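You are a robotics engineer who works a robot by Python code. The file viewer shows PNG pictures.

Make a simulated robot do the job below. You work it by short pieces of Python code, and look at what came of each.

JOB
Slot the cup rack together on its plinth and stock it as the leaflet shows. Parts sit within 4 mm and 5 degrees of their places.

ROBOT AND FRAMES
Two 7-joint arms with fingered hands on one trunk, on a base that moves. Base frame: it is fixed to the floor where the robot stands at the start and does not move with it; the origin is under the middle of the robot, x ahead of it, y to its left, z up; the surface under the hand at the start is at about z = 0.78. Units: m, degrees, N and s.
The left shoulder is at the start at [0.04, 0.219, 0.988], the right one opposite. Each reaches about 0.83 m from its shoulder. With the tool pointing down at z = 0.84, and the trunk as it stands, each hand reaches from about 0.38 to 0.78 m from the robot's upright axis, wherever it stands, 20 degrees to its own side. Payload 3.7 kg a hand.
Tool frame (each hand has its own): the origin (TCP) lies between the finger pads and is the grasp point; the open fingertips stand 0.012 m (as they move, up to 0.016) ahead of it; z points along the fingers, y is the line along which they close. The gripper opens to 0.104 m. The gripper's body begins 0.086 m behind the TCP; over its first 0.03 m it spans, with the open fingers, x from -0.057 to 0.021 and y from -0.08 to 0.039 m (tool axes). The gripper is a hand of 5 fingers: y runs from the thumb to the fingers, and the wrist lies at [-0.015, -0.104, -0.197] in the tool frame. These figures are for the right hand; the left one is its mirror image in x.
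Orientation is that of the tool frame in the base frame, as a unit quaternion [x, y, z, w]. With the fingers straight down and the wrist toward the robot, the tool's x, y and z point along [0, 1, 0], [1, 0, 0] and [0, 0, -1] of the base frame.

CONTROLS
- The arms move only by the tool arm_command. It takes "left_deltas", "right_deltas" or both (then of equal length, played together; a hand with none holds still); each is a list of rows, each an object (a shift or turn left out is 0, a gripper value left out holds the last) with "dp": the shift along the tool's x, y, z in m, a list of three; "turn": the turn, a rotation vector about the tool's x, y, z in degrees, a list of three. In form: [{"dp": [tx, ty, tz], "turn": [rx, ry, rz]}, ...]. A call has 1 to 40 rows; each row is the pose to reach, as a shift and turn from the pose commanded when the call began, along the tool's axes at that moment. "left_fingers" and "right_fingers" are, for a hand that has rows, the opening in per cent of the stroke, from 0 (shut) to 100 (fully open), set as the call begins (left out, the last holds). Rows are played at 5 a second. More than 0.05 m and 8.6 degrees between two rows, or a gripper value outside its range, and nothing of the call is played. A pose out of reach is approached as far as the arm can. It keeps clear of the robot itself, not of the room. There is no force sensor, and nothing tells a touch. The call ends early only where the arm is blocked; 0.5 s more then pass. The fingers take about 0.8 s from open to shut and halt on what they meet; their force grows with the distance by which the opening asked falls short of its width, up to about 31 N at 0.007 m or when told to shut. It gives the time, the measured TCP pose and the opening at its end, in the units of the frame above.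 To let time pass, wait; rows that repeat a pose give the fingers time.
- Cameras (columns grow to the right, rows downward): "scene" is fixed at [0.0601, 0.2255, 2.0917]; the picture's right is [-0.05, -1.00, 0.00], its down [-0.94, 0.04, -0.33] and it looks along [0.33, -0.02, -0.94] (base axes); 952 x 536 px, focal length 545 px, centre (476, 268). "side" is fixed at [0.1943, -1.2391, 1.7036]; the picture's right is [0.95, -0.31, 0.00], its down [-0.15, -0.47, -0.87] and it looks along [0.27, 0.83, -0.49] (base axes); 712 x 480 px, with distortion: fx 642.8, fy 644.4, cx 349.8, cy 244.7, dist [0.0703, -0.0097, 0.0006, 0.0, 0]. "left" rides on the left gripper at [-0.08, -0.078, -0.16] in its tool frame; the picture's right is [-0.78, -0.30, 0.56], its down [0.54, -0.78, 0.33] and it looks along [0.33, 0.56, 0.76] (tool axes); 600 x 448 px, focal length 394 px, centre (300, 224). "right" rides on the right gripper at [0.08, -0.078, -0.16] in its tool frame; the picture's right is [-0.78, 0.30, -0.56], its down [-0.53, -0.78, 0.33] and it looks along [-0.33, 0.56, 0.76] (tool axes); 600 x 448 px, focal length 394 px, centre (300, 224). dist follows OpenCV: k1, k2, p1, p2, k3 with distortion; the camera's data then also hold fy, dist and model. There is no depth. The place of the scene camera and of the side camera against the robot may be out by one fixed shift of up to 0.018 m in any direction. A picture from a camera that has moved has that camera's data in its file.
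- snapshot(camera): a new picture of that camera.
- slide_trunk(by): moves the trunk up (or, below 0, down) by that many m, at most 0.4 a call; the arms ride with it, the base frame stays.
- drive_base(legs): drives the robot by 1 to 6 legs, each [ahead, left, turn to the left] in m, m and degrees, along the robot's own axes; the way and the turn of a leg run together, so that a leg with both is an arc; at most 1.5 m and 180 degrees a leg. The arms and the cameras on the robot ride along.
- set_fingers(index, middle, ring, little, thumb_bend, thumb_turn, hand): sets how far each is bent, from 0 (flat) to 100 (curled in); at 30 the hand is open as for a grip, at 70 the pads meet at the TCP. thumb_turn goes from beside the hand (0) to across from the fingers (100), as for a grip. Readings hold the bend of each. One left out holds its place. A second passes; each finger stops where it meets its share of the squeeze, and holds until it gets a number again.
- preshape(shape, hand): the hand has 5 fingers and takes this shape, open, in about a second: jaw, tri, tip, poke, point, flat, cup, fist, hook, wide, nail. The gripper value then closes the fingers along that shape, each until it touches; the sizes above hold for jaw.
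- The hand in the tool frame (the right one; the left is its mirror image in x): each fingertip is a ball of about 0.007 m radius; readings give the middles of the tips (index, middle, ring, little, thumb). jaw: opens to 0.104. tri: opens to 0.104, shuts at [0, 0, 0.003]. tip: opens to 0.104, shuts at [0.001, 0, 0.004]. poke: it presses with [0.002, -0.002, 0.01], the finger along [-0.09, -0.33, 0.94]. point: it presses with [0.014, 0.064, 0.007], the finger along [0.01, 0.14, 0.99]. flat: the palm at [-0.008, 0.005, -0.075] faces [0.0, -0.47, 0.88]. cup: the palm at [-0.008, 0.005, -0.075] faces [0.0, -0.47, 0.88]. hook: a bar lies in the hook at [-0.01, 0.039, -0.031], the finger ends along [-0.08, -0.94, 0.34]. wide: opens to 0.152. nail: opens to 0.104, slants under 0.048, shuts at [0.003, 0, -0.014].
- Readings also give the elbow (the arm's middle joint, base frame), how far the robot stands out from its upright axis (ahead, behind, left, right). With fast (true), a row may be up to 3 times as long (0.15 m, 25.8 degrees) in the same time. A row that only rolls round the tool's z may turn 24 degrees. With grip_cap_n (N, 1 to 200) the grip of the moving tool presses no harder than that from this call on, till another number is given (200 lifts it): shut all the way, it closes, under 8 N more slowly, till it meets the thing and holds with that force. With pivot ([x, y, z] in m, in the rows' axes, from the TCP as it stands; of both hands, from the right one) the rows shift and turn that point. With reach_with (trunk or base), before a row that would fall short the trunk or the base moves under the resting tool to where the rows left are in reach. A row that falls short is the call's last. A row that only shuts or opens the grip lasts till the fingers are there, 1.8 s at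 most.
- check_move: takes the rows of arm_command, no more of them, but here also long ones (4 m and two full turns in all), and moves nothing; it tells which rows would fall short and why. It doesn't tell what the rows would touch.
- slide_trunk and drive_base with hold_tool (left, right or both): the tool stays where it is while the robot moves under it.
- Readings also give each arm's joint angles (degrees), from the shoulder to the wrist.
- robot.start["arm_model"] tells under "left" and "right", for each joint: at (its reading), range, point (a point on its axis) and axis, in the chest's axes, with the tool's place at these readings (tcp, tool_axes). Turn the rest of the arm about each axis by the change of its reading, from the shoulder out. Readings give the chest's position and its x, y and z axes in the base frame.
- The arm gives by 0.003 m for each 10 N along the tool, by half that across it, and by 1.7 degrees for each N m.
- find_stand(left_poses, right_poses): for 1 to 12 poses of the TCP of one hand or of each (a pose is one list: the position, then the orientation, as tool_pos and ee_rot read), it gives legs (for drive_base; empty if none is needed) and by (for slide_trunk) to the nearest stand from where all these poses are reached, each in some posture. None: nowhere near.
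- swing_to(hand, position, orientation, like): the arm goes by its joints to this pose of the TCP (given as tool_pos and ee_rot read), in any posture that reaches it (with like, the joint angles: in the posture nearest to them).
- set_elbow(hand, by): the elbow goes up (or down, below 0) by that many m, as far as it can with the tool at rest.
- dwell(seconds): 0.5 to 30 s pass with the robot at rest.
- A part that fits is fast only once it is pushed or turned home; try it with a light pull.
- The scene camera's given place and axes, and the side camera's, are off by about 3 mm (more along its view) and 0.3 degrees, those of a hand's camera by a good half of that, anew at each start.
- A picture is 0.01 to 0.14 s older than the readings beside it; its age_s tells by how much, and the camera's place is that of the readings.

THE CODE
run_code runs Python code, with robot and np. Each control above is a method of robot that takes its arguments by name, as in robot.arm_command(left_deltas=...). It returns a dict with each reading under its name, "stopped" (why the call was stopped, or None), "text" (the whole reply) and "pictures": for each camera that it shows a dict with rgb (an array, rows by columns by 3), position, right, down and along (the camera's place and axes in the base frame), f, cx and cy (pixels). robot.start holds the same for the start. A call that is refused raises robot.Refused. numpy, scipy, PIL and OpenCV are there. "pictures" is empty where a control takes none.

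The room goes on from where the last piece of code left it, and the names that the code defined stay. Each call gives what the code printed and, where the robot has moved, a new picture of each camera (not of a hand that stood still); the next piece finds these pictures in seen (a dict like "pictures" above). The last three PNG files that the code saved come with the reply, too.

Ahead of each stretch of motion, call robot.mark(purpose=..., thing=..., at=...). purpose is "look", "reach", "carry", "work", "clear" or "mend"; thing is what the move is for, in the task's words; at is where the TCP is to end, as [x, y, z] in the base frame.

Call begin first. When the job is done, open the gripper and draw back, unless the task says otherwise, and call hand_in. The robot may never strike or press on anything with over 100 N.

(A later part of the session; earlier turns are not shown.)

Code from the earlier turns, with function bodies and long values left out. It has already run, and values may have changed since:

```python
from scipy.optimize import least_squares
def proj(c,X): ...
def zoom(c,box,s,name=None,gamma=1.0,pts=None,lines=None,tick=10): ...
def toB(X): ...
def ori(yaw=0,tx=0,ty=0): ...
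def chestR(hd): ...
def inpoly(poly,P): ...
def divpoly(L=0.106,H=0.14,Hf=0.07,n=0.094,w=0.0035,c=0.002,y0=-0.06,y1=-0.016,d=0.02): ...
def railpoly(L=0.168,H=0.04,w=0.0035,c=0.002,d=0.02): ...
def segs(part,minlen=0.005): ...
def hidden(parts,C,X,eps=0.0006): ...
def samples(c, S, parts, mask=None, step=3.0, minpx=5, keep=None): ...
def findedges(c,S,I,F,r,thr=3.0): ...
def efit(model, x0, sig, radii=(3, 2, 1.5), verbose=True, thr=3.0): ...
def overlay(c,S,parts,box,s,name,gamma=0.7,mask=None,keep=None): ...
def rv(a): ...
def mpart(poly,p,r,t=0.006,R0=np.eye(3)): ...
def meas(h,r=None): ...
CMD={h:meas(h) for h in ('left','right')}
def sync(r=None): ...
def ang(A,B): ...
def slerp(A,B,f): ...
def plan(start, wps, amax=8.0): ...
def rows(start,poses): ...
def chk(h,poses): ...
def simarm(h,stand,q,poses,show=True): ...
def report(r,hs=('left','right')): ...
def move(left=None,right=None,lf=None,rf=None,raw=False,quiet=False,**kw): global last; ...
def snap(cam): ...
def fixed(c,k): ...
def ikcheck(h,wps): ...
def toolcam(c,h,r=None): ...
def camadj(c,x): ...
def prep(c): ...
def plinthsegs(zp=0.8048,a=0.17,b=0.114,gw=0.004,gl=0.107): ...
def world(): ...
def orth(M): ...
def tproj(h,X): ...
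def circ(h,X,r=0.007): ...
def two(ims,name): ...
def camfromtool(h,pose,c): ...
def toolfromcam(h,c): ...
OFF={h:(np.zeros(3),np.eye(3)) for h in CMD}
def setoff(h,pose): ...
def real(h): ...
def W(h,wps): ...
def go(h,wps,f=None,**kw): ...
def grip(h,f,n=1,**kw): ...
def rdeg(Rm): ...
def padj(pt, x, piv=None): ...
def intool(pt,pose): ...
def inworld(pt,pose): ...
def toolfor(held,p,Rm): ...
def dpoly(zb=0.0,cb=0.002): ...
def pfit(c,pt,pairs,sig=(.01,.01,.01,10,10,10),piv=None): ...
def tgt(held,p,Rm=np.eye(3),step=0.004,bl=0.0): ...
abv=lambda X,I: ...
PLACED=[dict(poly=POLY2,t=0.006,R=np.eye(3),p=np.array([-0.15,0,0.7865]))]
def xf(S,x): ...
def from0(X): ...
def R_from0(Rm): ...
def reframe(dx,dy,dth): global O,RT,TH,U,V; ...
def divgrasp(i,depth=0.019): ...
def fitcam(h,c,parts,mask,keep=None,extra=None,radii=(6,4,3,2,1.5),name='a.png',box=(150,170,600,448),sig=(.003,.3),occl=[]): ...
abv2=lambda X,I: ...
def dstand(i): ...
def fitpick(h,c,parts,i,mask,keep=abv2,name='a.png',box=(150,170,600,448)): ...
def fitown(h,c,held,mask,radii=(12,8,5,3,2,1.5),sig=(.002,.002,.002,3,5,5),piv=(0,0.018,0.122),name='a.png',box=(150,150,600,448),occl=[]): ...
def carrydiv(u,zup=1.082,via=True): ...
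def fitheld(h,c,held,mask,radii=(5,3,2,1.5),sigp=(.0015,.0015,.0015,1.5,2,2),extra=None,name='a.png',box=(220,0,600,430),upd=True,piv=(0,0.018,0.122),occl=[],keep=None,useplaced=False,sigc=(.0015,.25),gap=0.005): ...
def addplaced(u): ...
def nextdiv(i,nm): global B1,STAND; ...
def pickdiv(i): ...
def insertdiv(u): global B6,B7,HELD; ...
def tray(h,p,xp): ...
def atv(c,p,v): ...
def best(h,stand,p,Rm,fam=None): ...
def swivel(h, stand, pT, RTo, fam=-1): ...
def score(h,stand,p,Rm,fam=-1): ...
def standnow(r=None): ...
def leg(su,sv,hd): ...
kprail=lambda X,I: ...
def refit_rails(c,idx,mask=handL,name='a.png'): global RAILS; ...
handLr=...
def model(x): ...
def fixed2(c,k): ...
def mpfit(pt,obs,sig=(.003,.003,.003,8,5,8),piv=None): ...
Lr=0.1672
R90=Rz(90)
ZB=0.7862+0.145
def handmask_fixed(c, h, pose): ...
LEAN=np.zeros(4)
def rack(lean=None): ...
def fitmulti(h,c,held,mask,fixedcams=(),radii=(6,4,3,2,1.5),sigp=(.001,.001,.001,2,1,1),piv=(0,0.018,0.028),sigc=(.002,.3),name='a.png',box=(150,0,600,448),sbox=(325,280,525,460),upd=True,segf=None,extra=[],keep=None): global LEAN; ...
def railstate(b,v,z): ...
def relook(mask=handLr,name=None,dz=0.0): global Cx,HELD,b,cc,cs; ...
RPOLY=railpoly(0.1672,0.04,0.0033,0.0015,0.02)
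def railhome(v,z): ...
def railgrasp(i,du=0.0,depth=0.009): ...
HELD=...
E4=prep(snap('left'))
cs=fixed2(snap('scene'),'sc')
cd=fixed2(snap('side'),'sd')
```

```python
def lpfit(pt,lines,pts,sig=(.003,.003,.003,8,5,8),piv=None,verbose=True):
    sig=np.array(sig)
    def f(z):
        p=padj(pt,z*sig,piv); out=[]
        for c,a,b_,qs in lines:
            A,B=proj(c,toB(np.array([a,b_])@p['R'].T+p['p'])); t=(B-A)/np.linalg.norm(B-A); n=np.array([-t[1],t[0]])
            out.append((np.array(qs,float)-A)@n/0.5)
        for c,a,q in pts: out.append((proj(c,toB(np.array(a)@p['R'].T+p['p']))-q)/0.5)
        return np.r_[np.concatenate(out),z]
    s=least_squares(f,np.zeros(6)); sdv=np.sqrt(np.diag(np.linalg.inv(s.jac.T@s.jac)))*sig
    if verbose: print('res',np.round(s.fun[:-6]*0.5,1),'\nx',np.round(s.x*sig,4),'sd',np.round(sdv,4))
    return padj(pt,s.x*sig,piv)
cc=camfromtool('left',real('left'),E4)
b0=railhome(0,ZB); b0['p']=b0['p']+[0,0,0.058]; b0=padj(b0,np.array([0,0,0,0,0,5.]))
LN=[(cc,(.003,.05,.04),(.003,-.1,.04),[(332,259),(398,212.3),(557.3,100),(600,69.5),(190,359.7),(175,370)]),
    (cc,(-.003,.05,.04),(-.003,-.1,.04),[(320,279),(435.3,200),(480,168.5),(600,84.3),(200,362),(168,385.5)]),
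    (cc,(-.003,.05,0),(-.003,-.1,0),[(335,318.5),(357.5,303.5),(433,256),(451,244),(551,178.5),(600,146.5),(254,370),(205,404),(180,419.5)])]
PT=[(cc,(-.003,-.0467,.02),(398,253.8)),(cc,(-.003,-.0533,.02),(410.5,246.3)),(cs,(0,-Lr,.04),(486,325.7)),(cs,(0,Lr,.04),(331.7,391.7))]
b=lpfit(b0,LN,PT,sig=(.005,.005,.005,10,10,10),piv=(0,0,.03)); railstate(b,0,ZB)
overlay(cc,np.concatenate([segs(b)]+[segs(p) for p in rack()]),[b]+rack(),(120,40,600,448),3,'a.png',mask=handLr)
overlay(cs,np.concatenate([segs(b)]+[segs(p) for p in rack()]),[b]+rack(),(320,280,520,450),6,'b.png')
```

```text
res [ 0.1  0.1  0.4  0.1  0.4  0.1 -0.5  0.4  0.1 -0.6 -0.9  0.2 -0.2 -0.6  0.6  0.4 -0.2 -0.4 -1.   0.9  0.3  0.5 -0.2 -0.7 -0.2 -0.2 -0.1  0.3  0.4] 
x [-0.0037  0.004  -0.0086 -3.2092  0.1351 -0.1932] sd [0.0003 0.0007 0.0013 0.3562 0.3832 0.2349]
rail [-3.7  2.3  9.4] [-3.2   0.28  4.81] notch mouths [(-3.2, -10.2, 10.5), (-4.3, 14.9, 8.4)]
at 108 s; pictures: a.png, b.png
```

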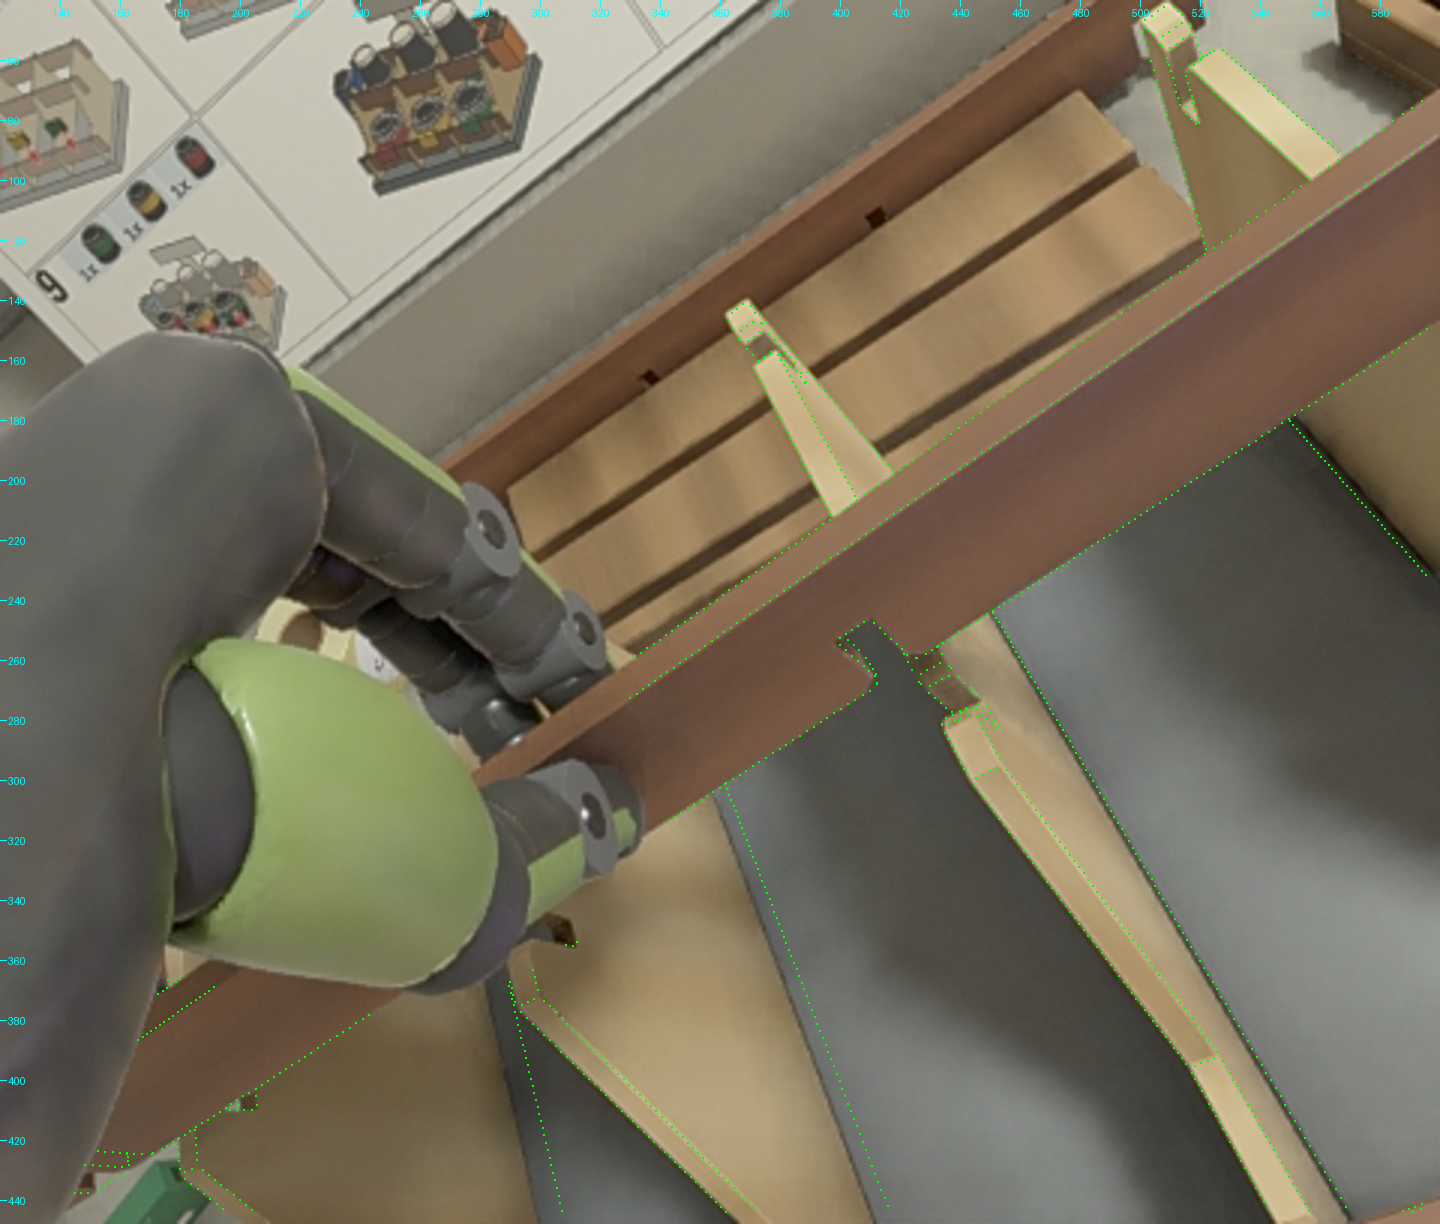

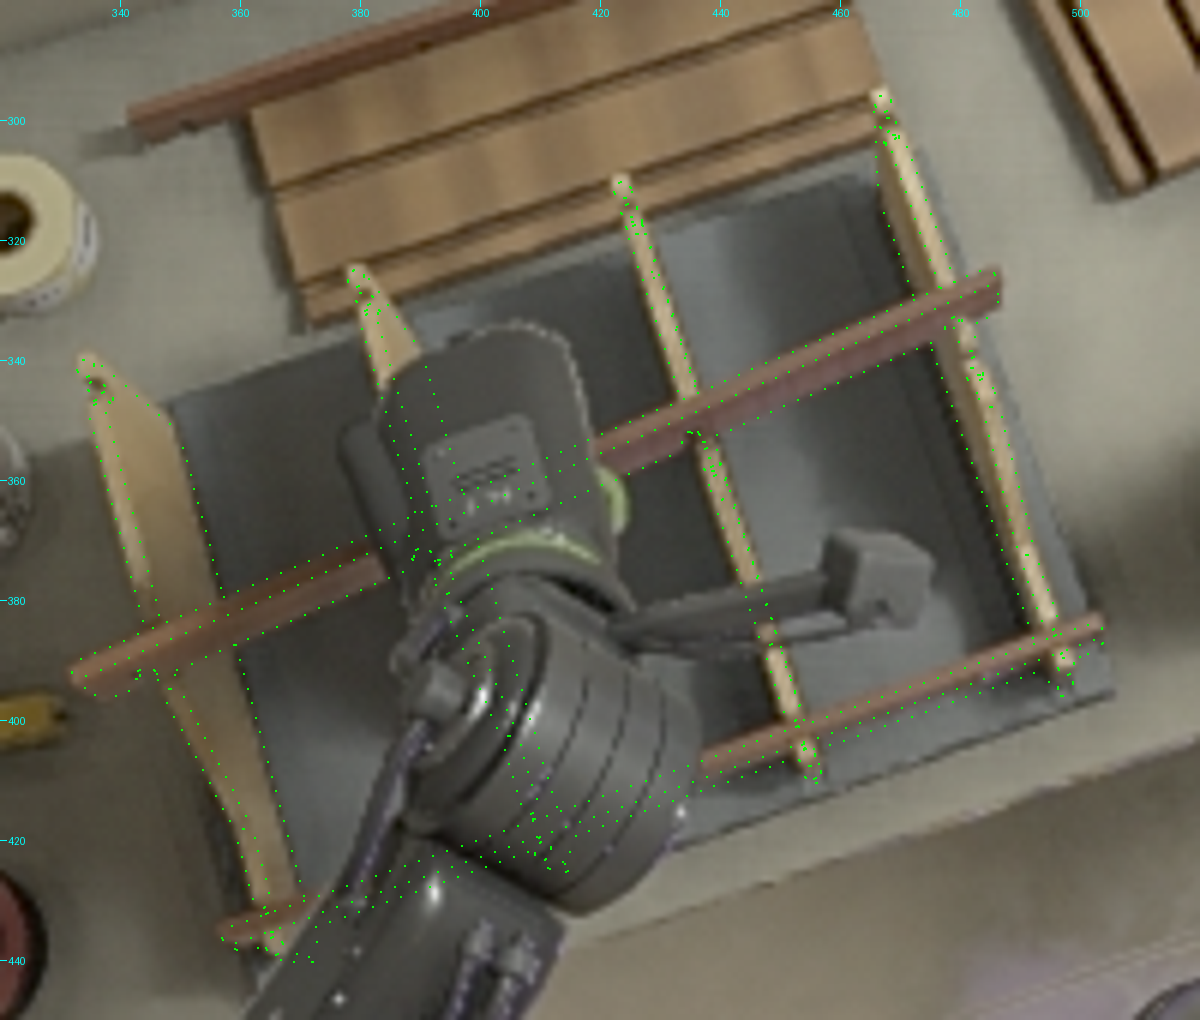

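```python
PT2=PT+[(cc,(-.003,.1533,.0015),(151.5,436.3))]
b=lpfit(b0,LN,PT2,sig=(.005,.005,.005,10,10,10),piv=(0,0,.03)); railstate(b,0,ZB)
H0=intool(b,real('left'))
HELD,b,cc=fitmulti('left',E4,H0,handLr,[(cs,[])],radii=(3,2,1.5),sigp=(.002,.002,.002,2,1,1),piv=(0,0,.03),box=(120,40,600,448))
railstate(b,0,ZB); print(HELD['p'],rdeg(HELD['R']@(ori(0).T@R90).T))
```

```text
res [ 0.5  0.3  0.2 -0.1  1.1  0.9 -0.5  0.2 -0.2 -1.1 -0.6  0.5 -0.3 -0.6  0.8  0.5  0.1  0.  -1.3  0.5 -0.2  0.3  0.  -0.7 -0.2  0.3 -0.1  0.5  2.1  0.7  0.2] 
x [-0.0027  0.0013 -0.0038 -2.4905  1.6728  0.6542] sd [0.0002 0.0005 0.0009 0.3162 0.2339 0.1554]
rail [-3.6  0.  14.3] [-2.42  1.78  5.65] notch mouths [(-2.8, -14.7, 19.2), (-4.4, 14.7, 9.3)]
n,med [(821, 0.17), (328, 0.17)]
slip [ 0.1 -0.7  1. ] [ 0.77 -0.6  -0.36] sd cam [0.4 0.4 0.2] sd rot [0.14 0.12 0.07] lean [-0.02 -0.06  0.09  0.11]
off left [ 2.5 -2.   3.6] [0.37 0.2  0.11]
rail [-3.  -0.2 15.2] [-1.72  1.19  5.29] notch mouths [(-2.4, -13.9, 18.5), (-3.7, 13.6, 11.9)]
[ 0.0012 -0.0003  0.0332] [ 4.81  1.01 -4.05]
at 108 s; pictures: a.png, b.png
```

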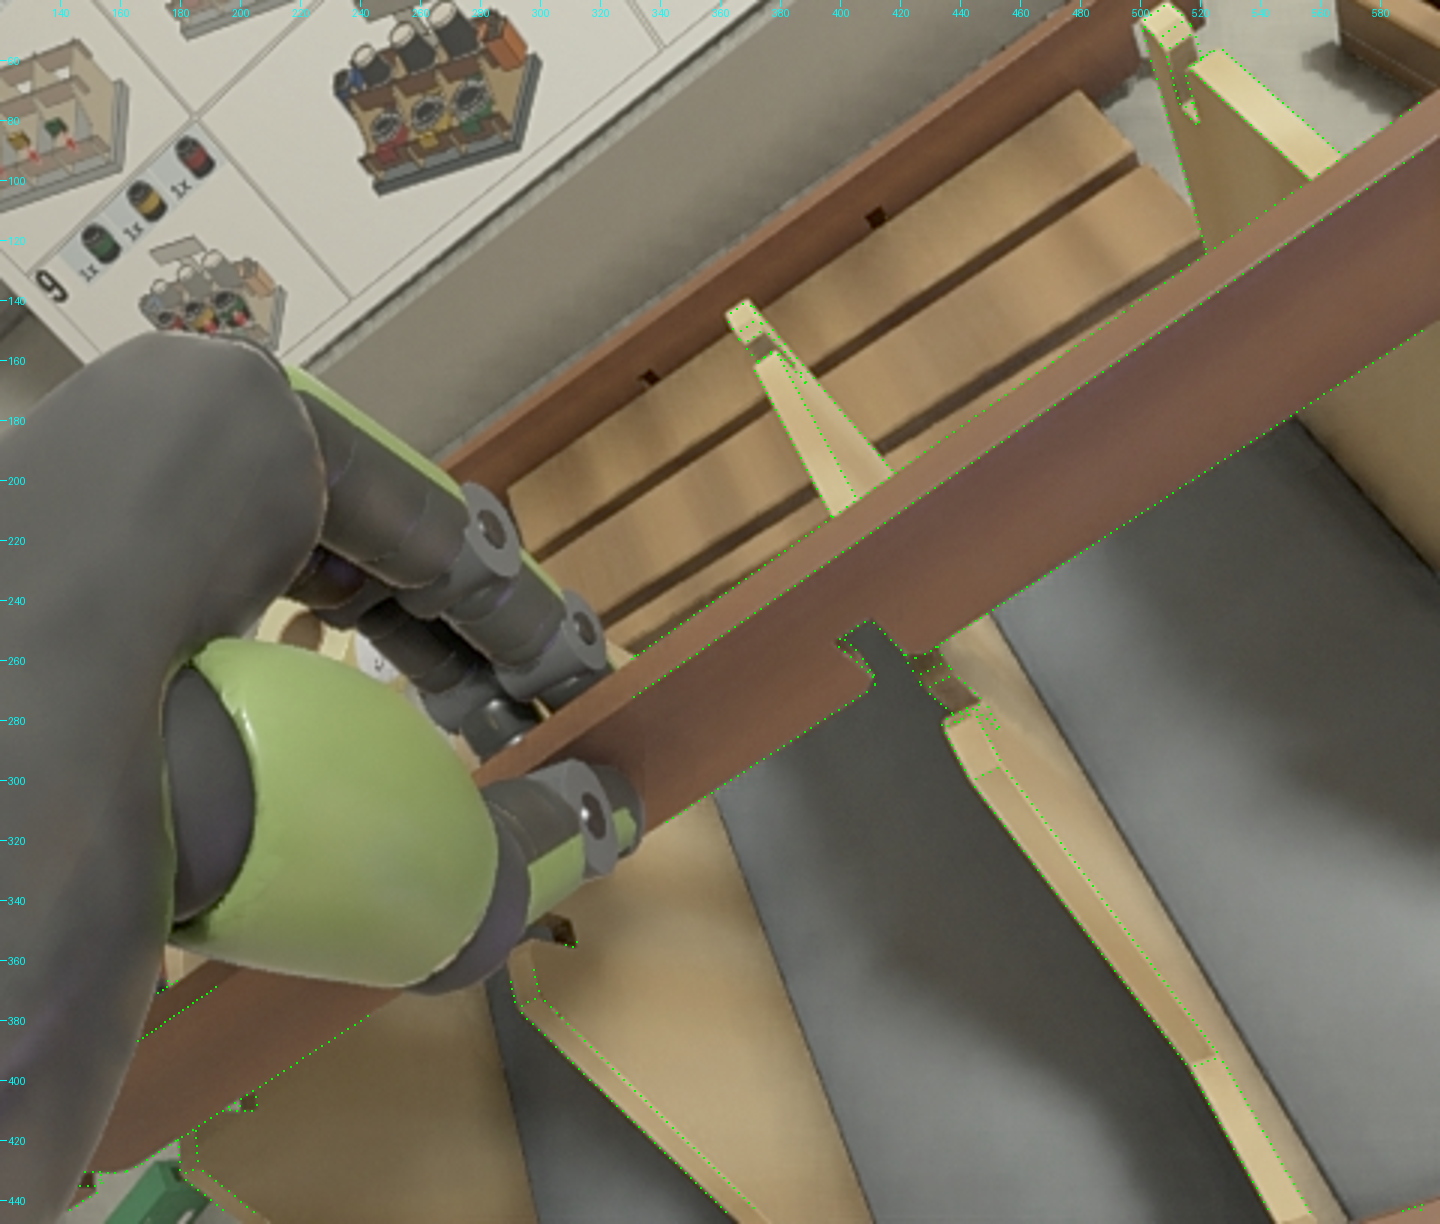

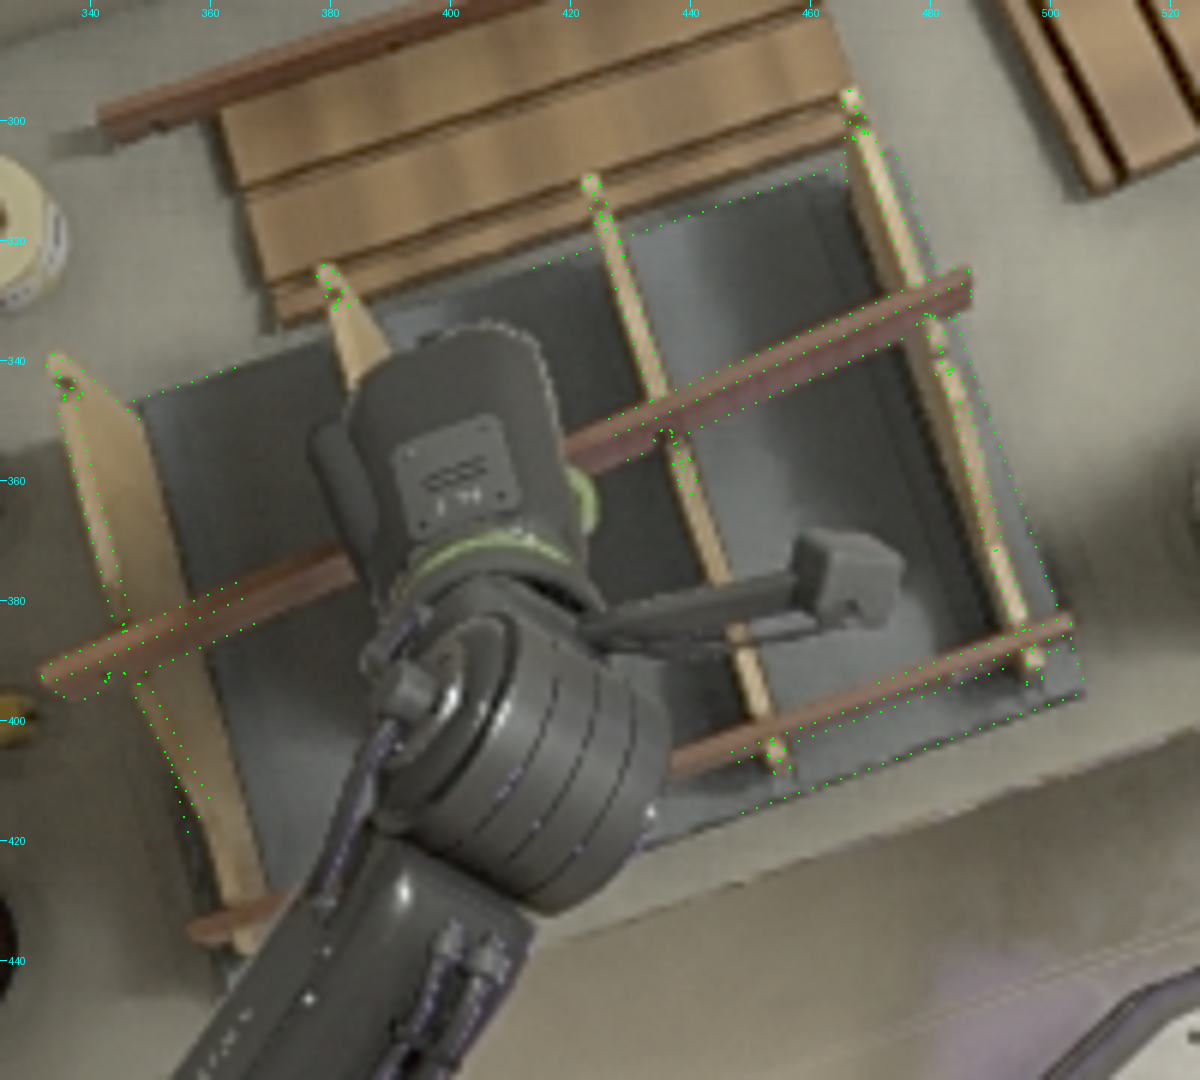

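```python
t_=tgt(HELD,(0,0,ZB+0.006),R90,0.005)
robot.mark(purpose='carry',thing='middle rail',at=list(toB(t_[0])))
go('left',[t_])
E5=prep(snap('left')); cs=fixed2(snap('scene'),'sc')
HELD,b,cc=fitmulti('left',E5,HELD,handLr,[(cs,[])],radii=(4,3,2,1.5),sigp=(.001,.001,.001,1,1,1),piv=(0,0,.03),box=(120,40,600,448))
railstate(b,0,ZB)
```

```text
rows 3
t 108.6 stopped None
left p [-0.0007 -0.0015  0.9685] err mm [ 1.3 -1.   1.8] deg [0.39 0.1  0.28] w 0.0 bend [70.0, 70.0, 100.0, 100.0, 70.0, 100.0] q [ 46.  62. -52. 123.  42. -70.  52.] elb [-0.25 -0.31  1.12]
n,med [(838, 0.17), (316, 0.16)]
slip [ 0.4 -0.5  1. ] [0.1  0.1  0.13] sd cam [0.4 0.4 0.2] sd rot [0.13 0.13 0.07] lean [-0.05 -0.07  0.07  0.08]
off left [ 3.  -0.6  2.9] [0.1  0.08 0.47]
rail [0.9 0.8 6.3] [-0.17 -0.02  0.5 ] notch mouths [(0.9, -0.5, 6.3), (0.9, 2.1, 6.4)]
at 109 s; pictures: scene, left, side, a.png, b.png
```

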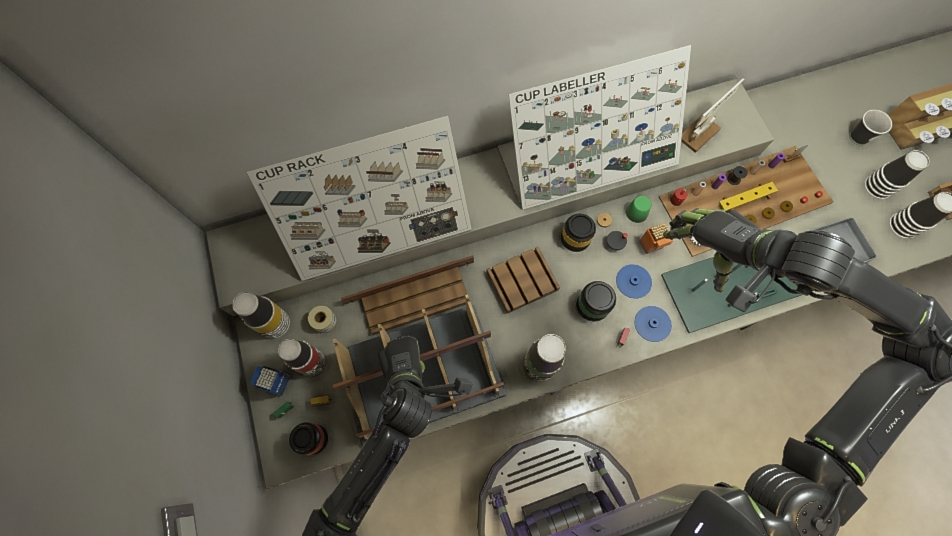

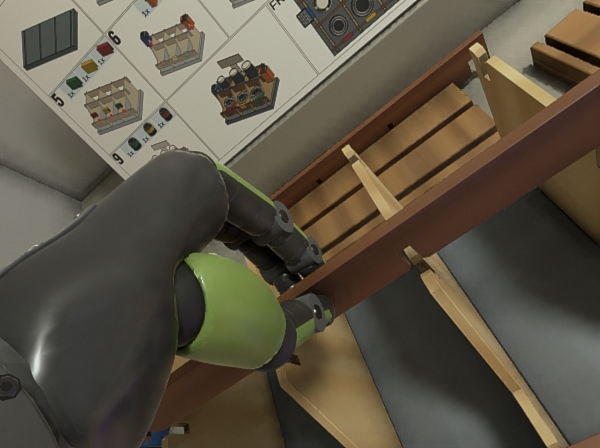

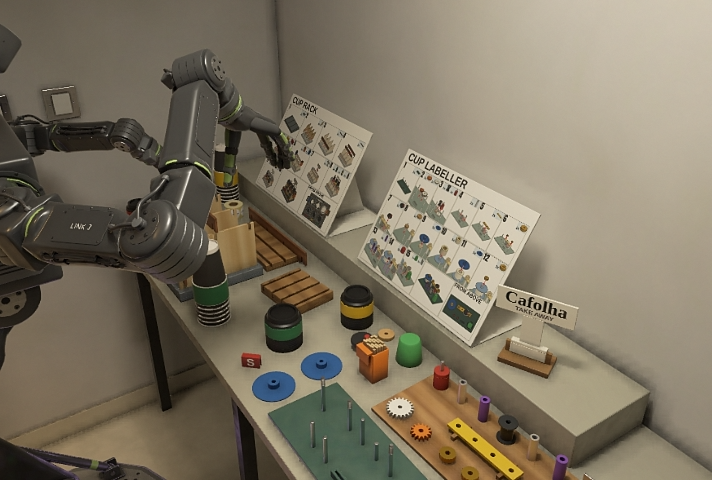

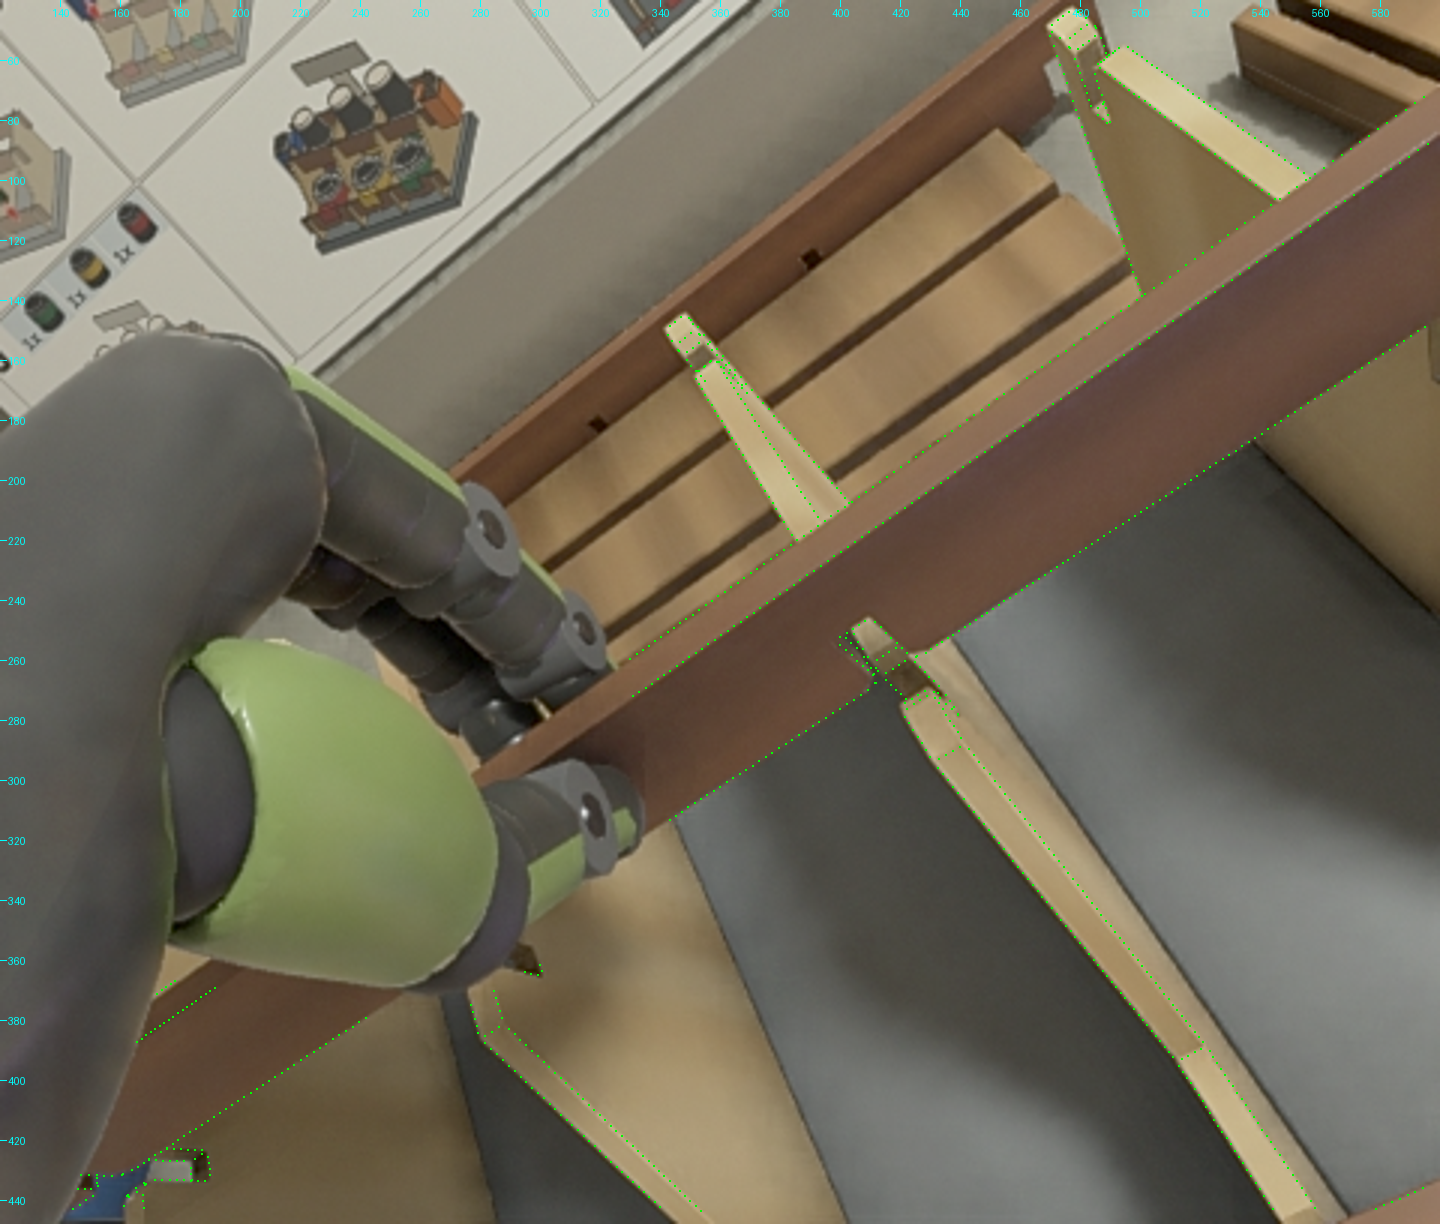

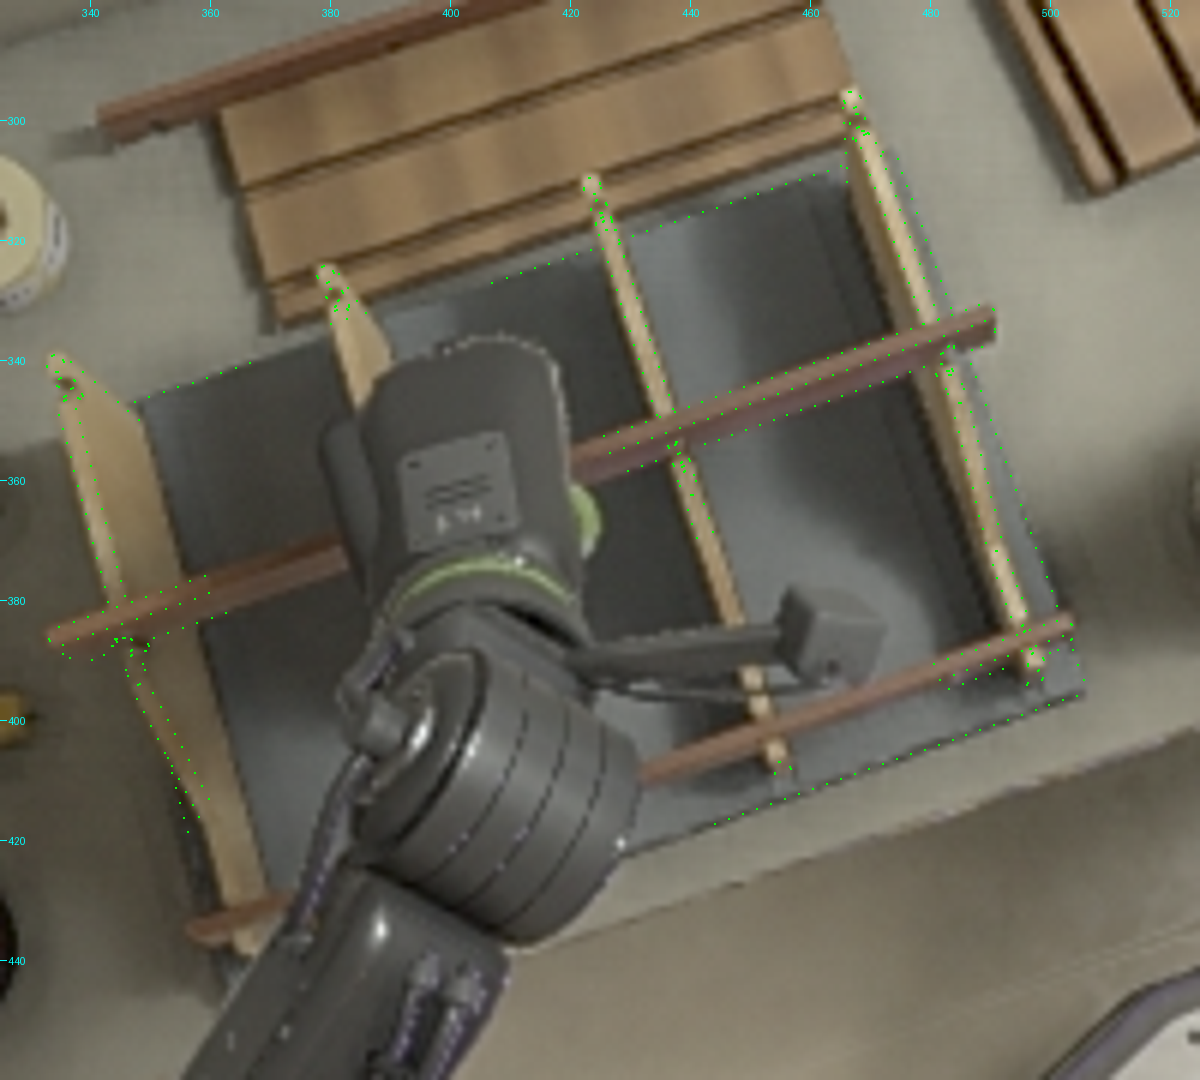

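```python
def mrail(v,mask=handLr,radii=(3,2,1.5),sigp=(.001,.001,.001,1,1,1),name='a.png'):
    global HELD,b,cc,E,cs
    E=prep(snap('left')); cs=fixed2(snap('scene'),'sc')
    HELD,b,cc=fitmulti('left',E,HELD,mask,[(cs,[])],radii=radii,sigp=sigp,piv=(0,0,.03),box=(120,40,600,448),name=name)
    railstate(b,v,ZB)
mrail(0,name=None)
t1=tgt(HELD,(0,0.0003,ZB+0.002),R90,0.003); t2=tgt(HELD,(0,0.0003,ZB-0.014),R90,0.004)
robot.mark(purpose='carry',thing='middle rail',at=list(toB(tgt(HELD,(0,0,ZB-0.04),R90)[0])))
go('left',[t1,t2])
mrail(0)
```

```text
n,med [(842, 0.17), (312, 0.15)]
slip [ 0.1 -0.2  0.4] [ 0.1  -0.06 -0.04] sd cam [0.4 0.4 0.2] sd rot [0.13 0.13 0.07] lean [-0.05 -0.07  0.05  0.04]
off left [ 3.  -0.4  2.9] [-0.02  0.07  0.49]
rail [0.9 0.8 6.7] [-0.19 -0.1   0.47] notch mouths [(0.9, -0.5, 6.4), (0.9, 2.0, 6.9)]
rows 6
t 110.1 stopped None
left p [-0.002  -0.0018  0.9467] err mm [ 0.9 -0.8  0.6] deg [ 0.08 -0.21  0.34] w 0.0 bend [70.0, 70.0, 100.0, 100.0, 70.0, 100.0] q [ 44.  62. -52. 122.  39. -67.  52.] elb [-0.25 -0.32  1.11]
n,med [(924, 0.14), (327, 0.15)]
slip [-0.5  0.9 -1.9] [-0.2  -0.25 -0.5 ] sd cam [0.4 0.2 0.2] sd rot [0.12 0.12 0.07] lean [ 0.04 -0.06  0.08  0.05]
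off left [ 3.2 -0.9  3.6] [-0.12 -0.05  0.48]
rail [ -0.1   0.6 -15.2] [-0.3  -0.37 -0.51] notch mouths [(-0.1, 1.9, -16.1), (-0.2, -0.8, -14.2)]
at 110 s; pictures: scene, left, side, a.png, b.png
```

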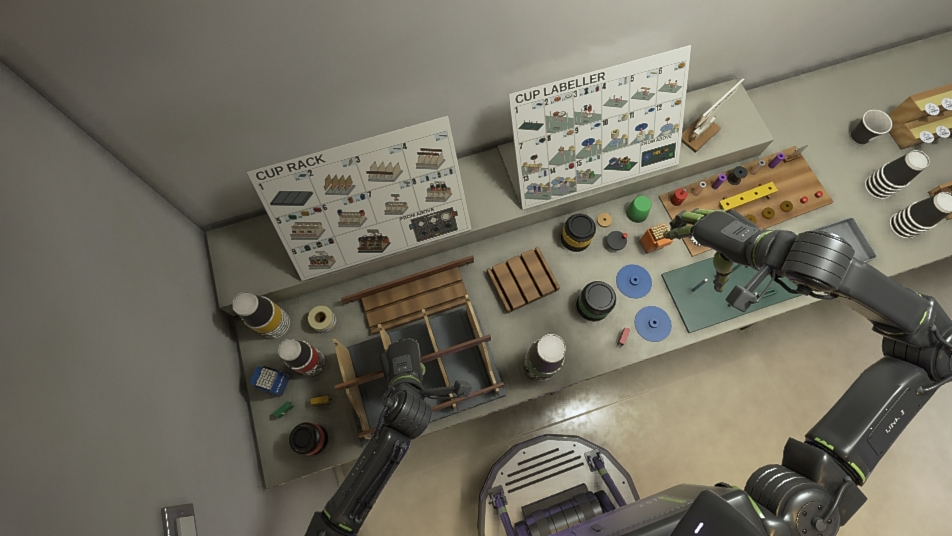

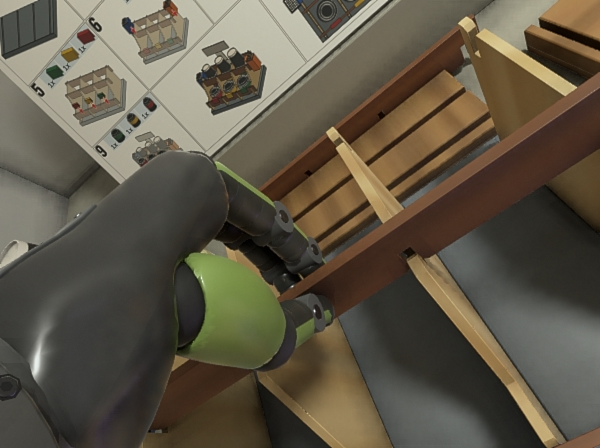

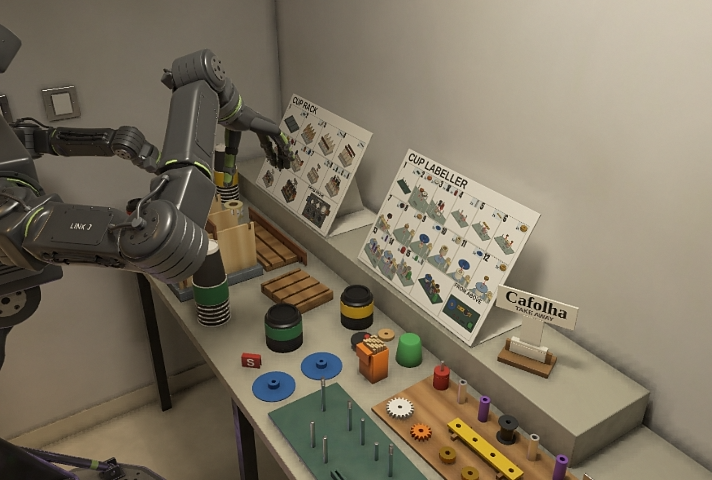

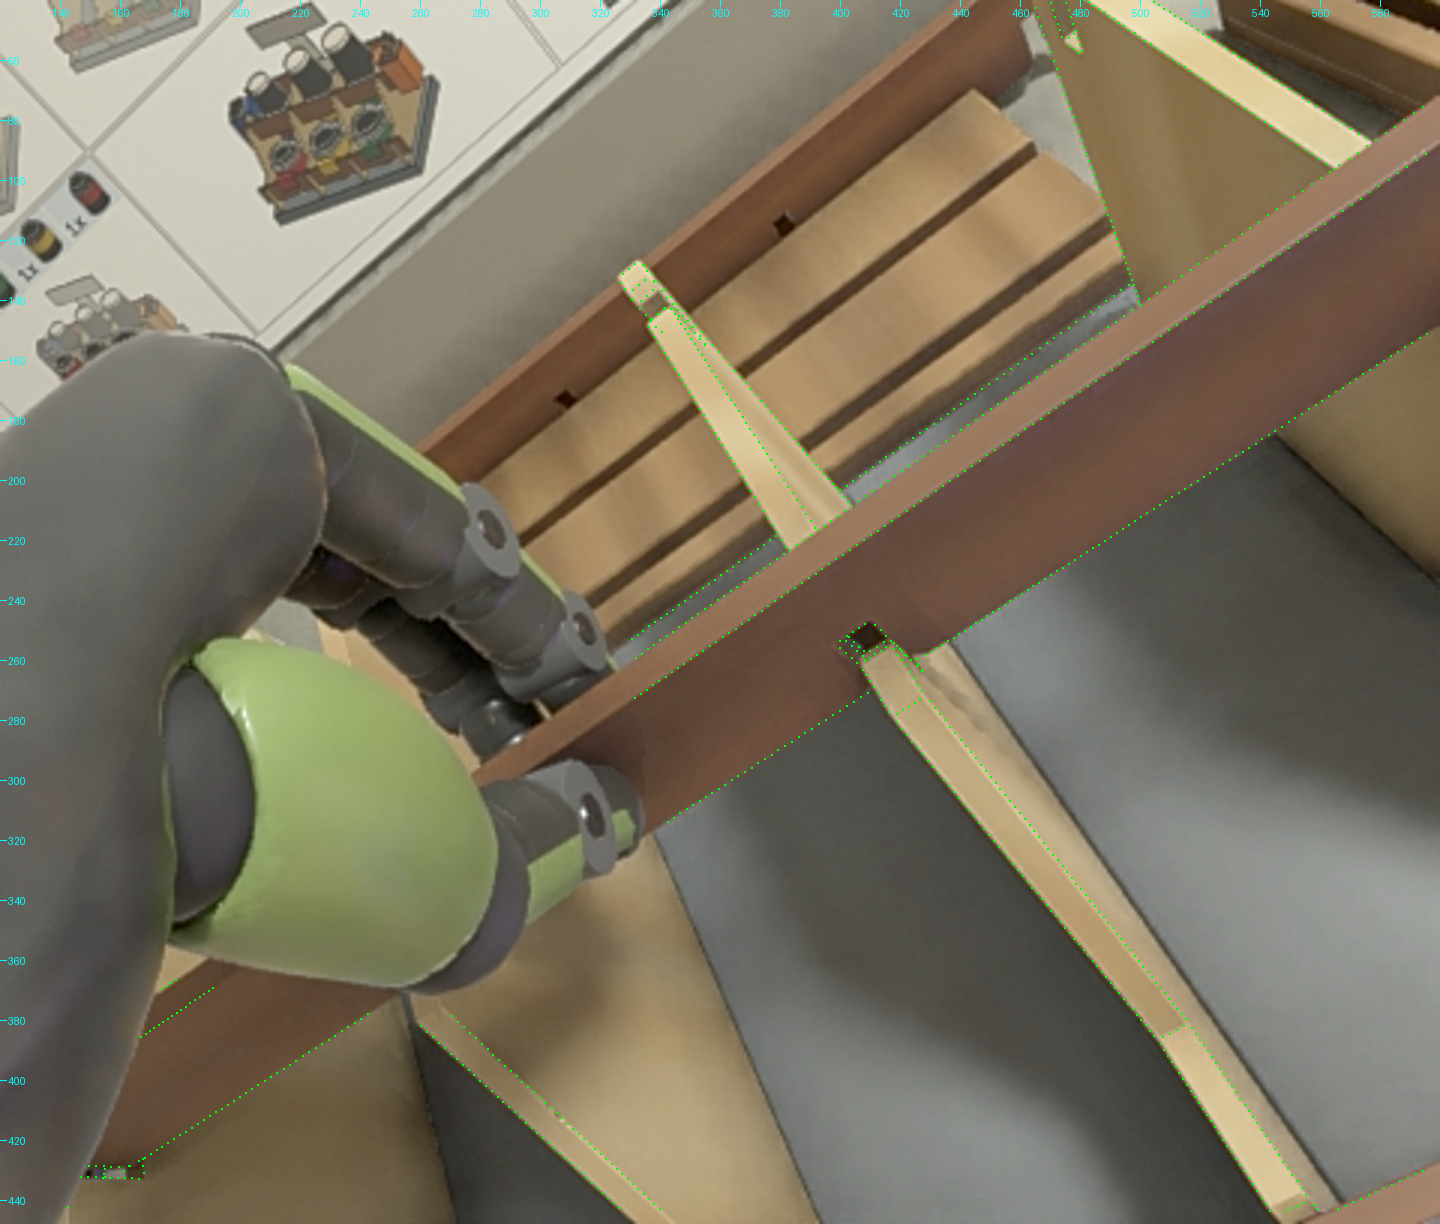

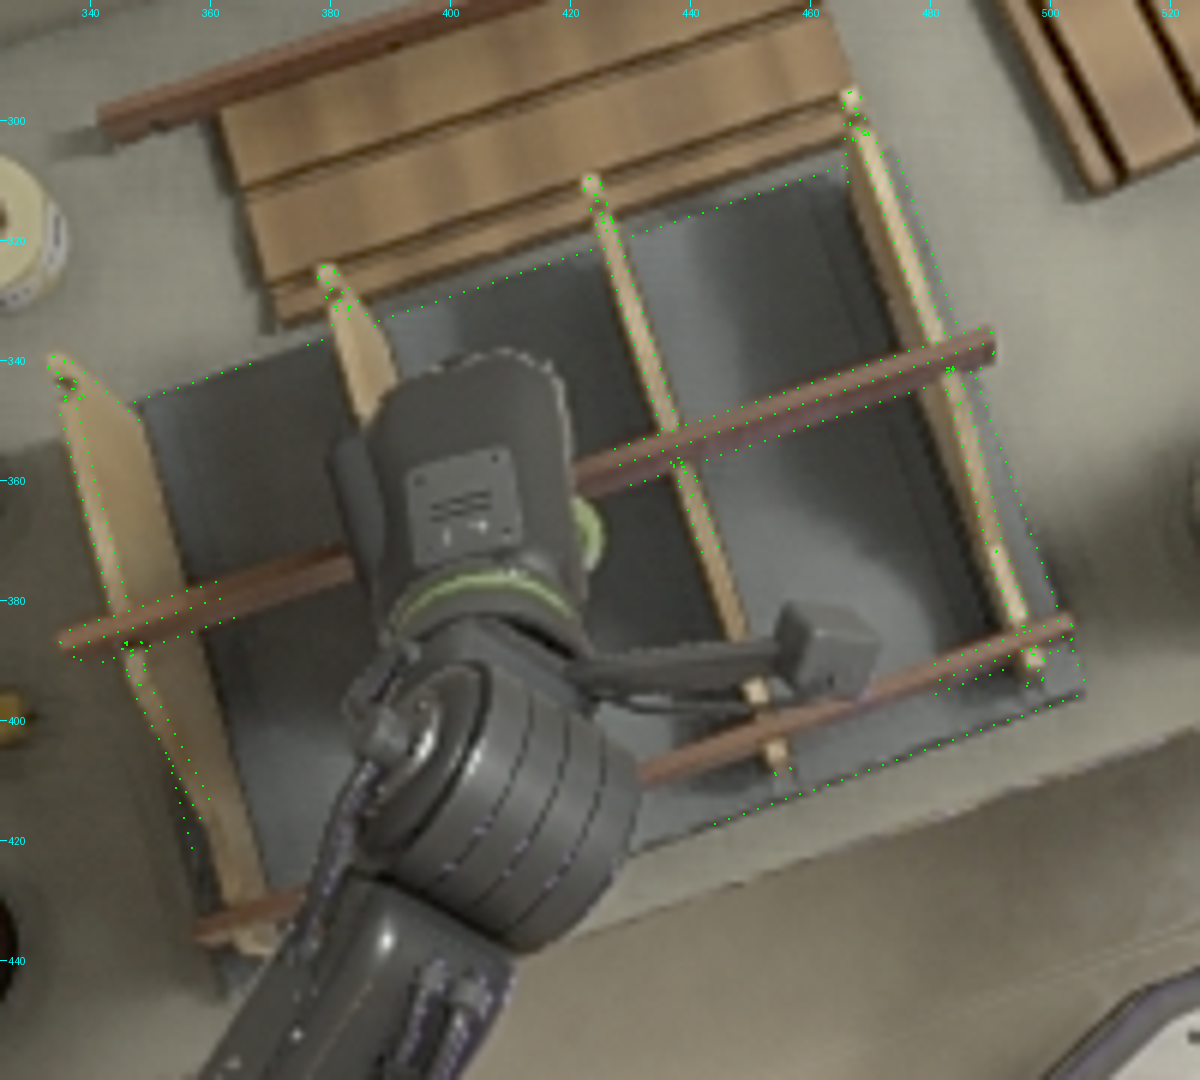

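```python
p,Rm=CMD['left']
move(left=[(p+[0,0,-0.010],Rm,0.003)])
mrail(0)
```

```text
rows 4
t 111.4 stopped None
left p [-0.0012 -0.0019  0.9368] err mm [ 1.7 -0.8  0.7] deg [ 0.08 -0.21  0.34] w 0.0 bend [70.0, 70.0, 100.0, 100.0, 70.0, 100.0] q [ 42.  62. -53. 121.  38. -66.  53.] elb [-0.24 -0.32  1.11]
n,med [(931, 0.12), (337, 0.16)]
slip [-0.3  0.2 -0.3] [-0.22 -1.48  0.23] sd cam [0.4 0.2 0.2] sd rot [0.13 0.16 0.09] lean [ 0.11 -0.08 -0.08 -0.11]
off left [ 2.8 -0.9  3.1] [-0.1  -0.1   0.49]
rail [ -0.    0.7 -25.9] [-0.49 -1.91 -0.28] notch mouths [(0.1, 1.4, -30.9), (-0.1, -0.0, -20.9)]
at 111 s; pictures: scene, left, side, a.png, b.png
```

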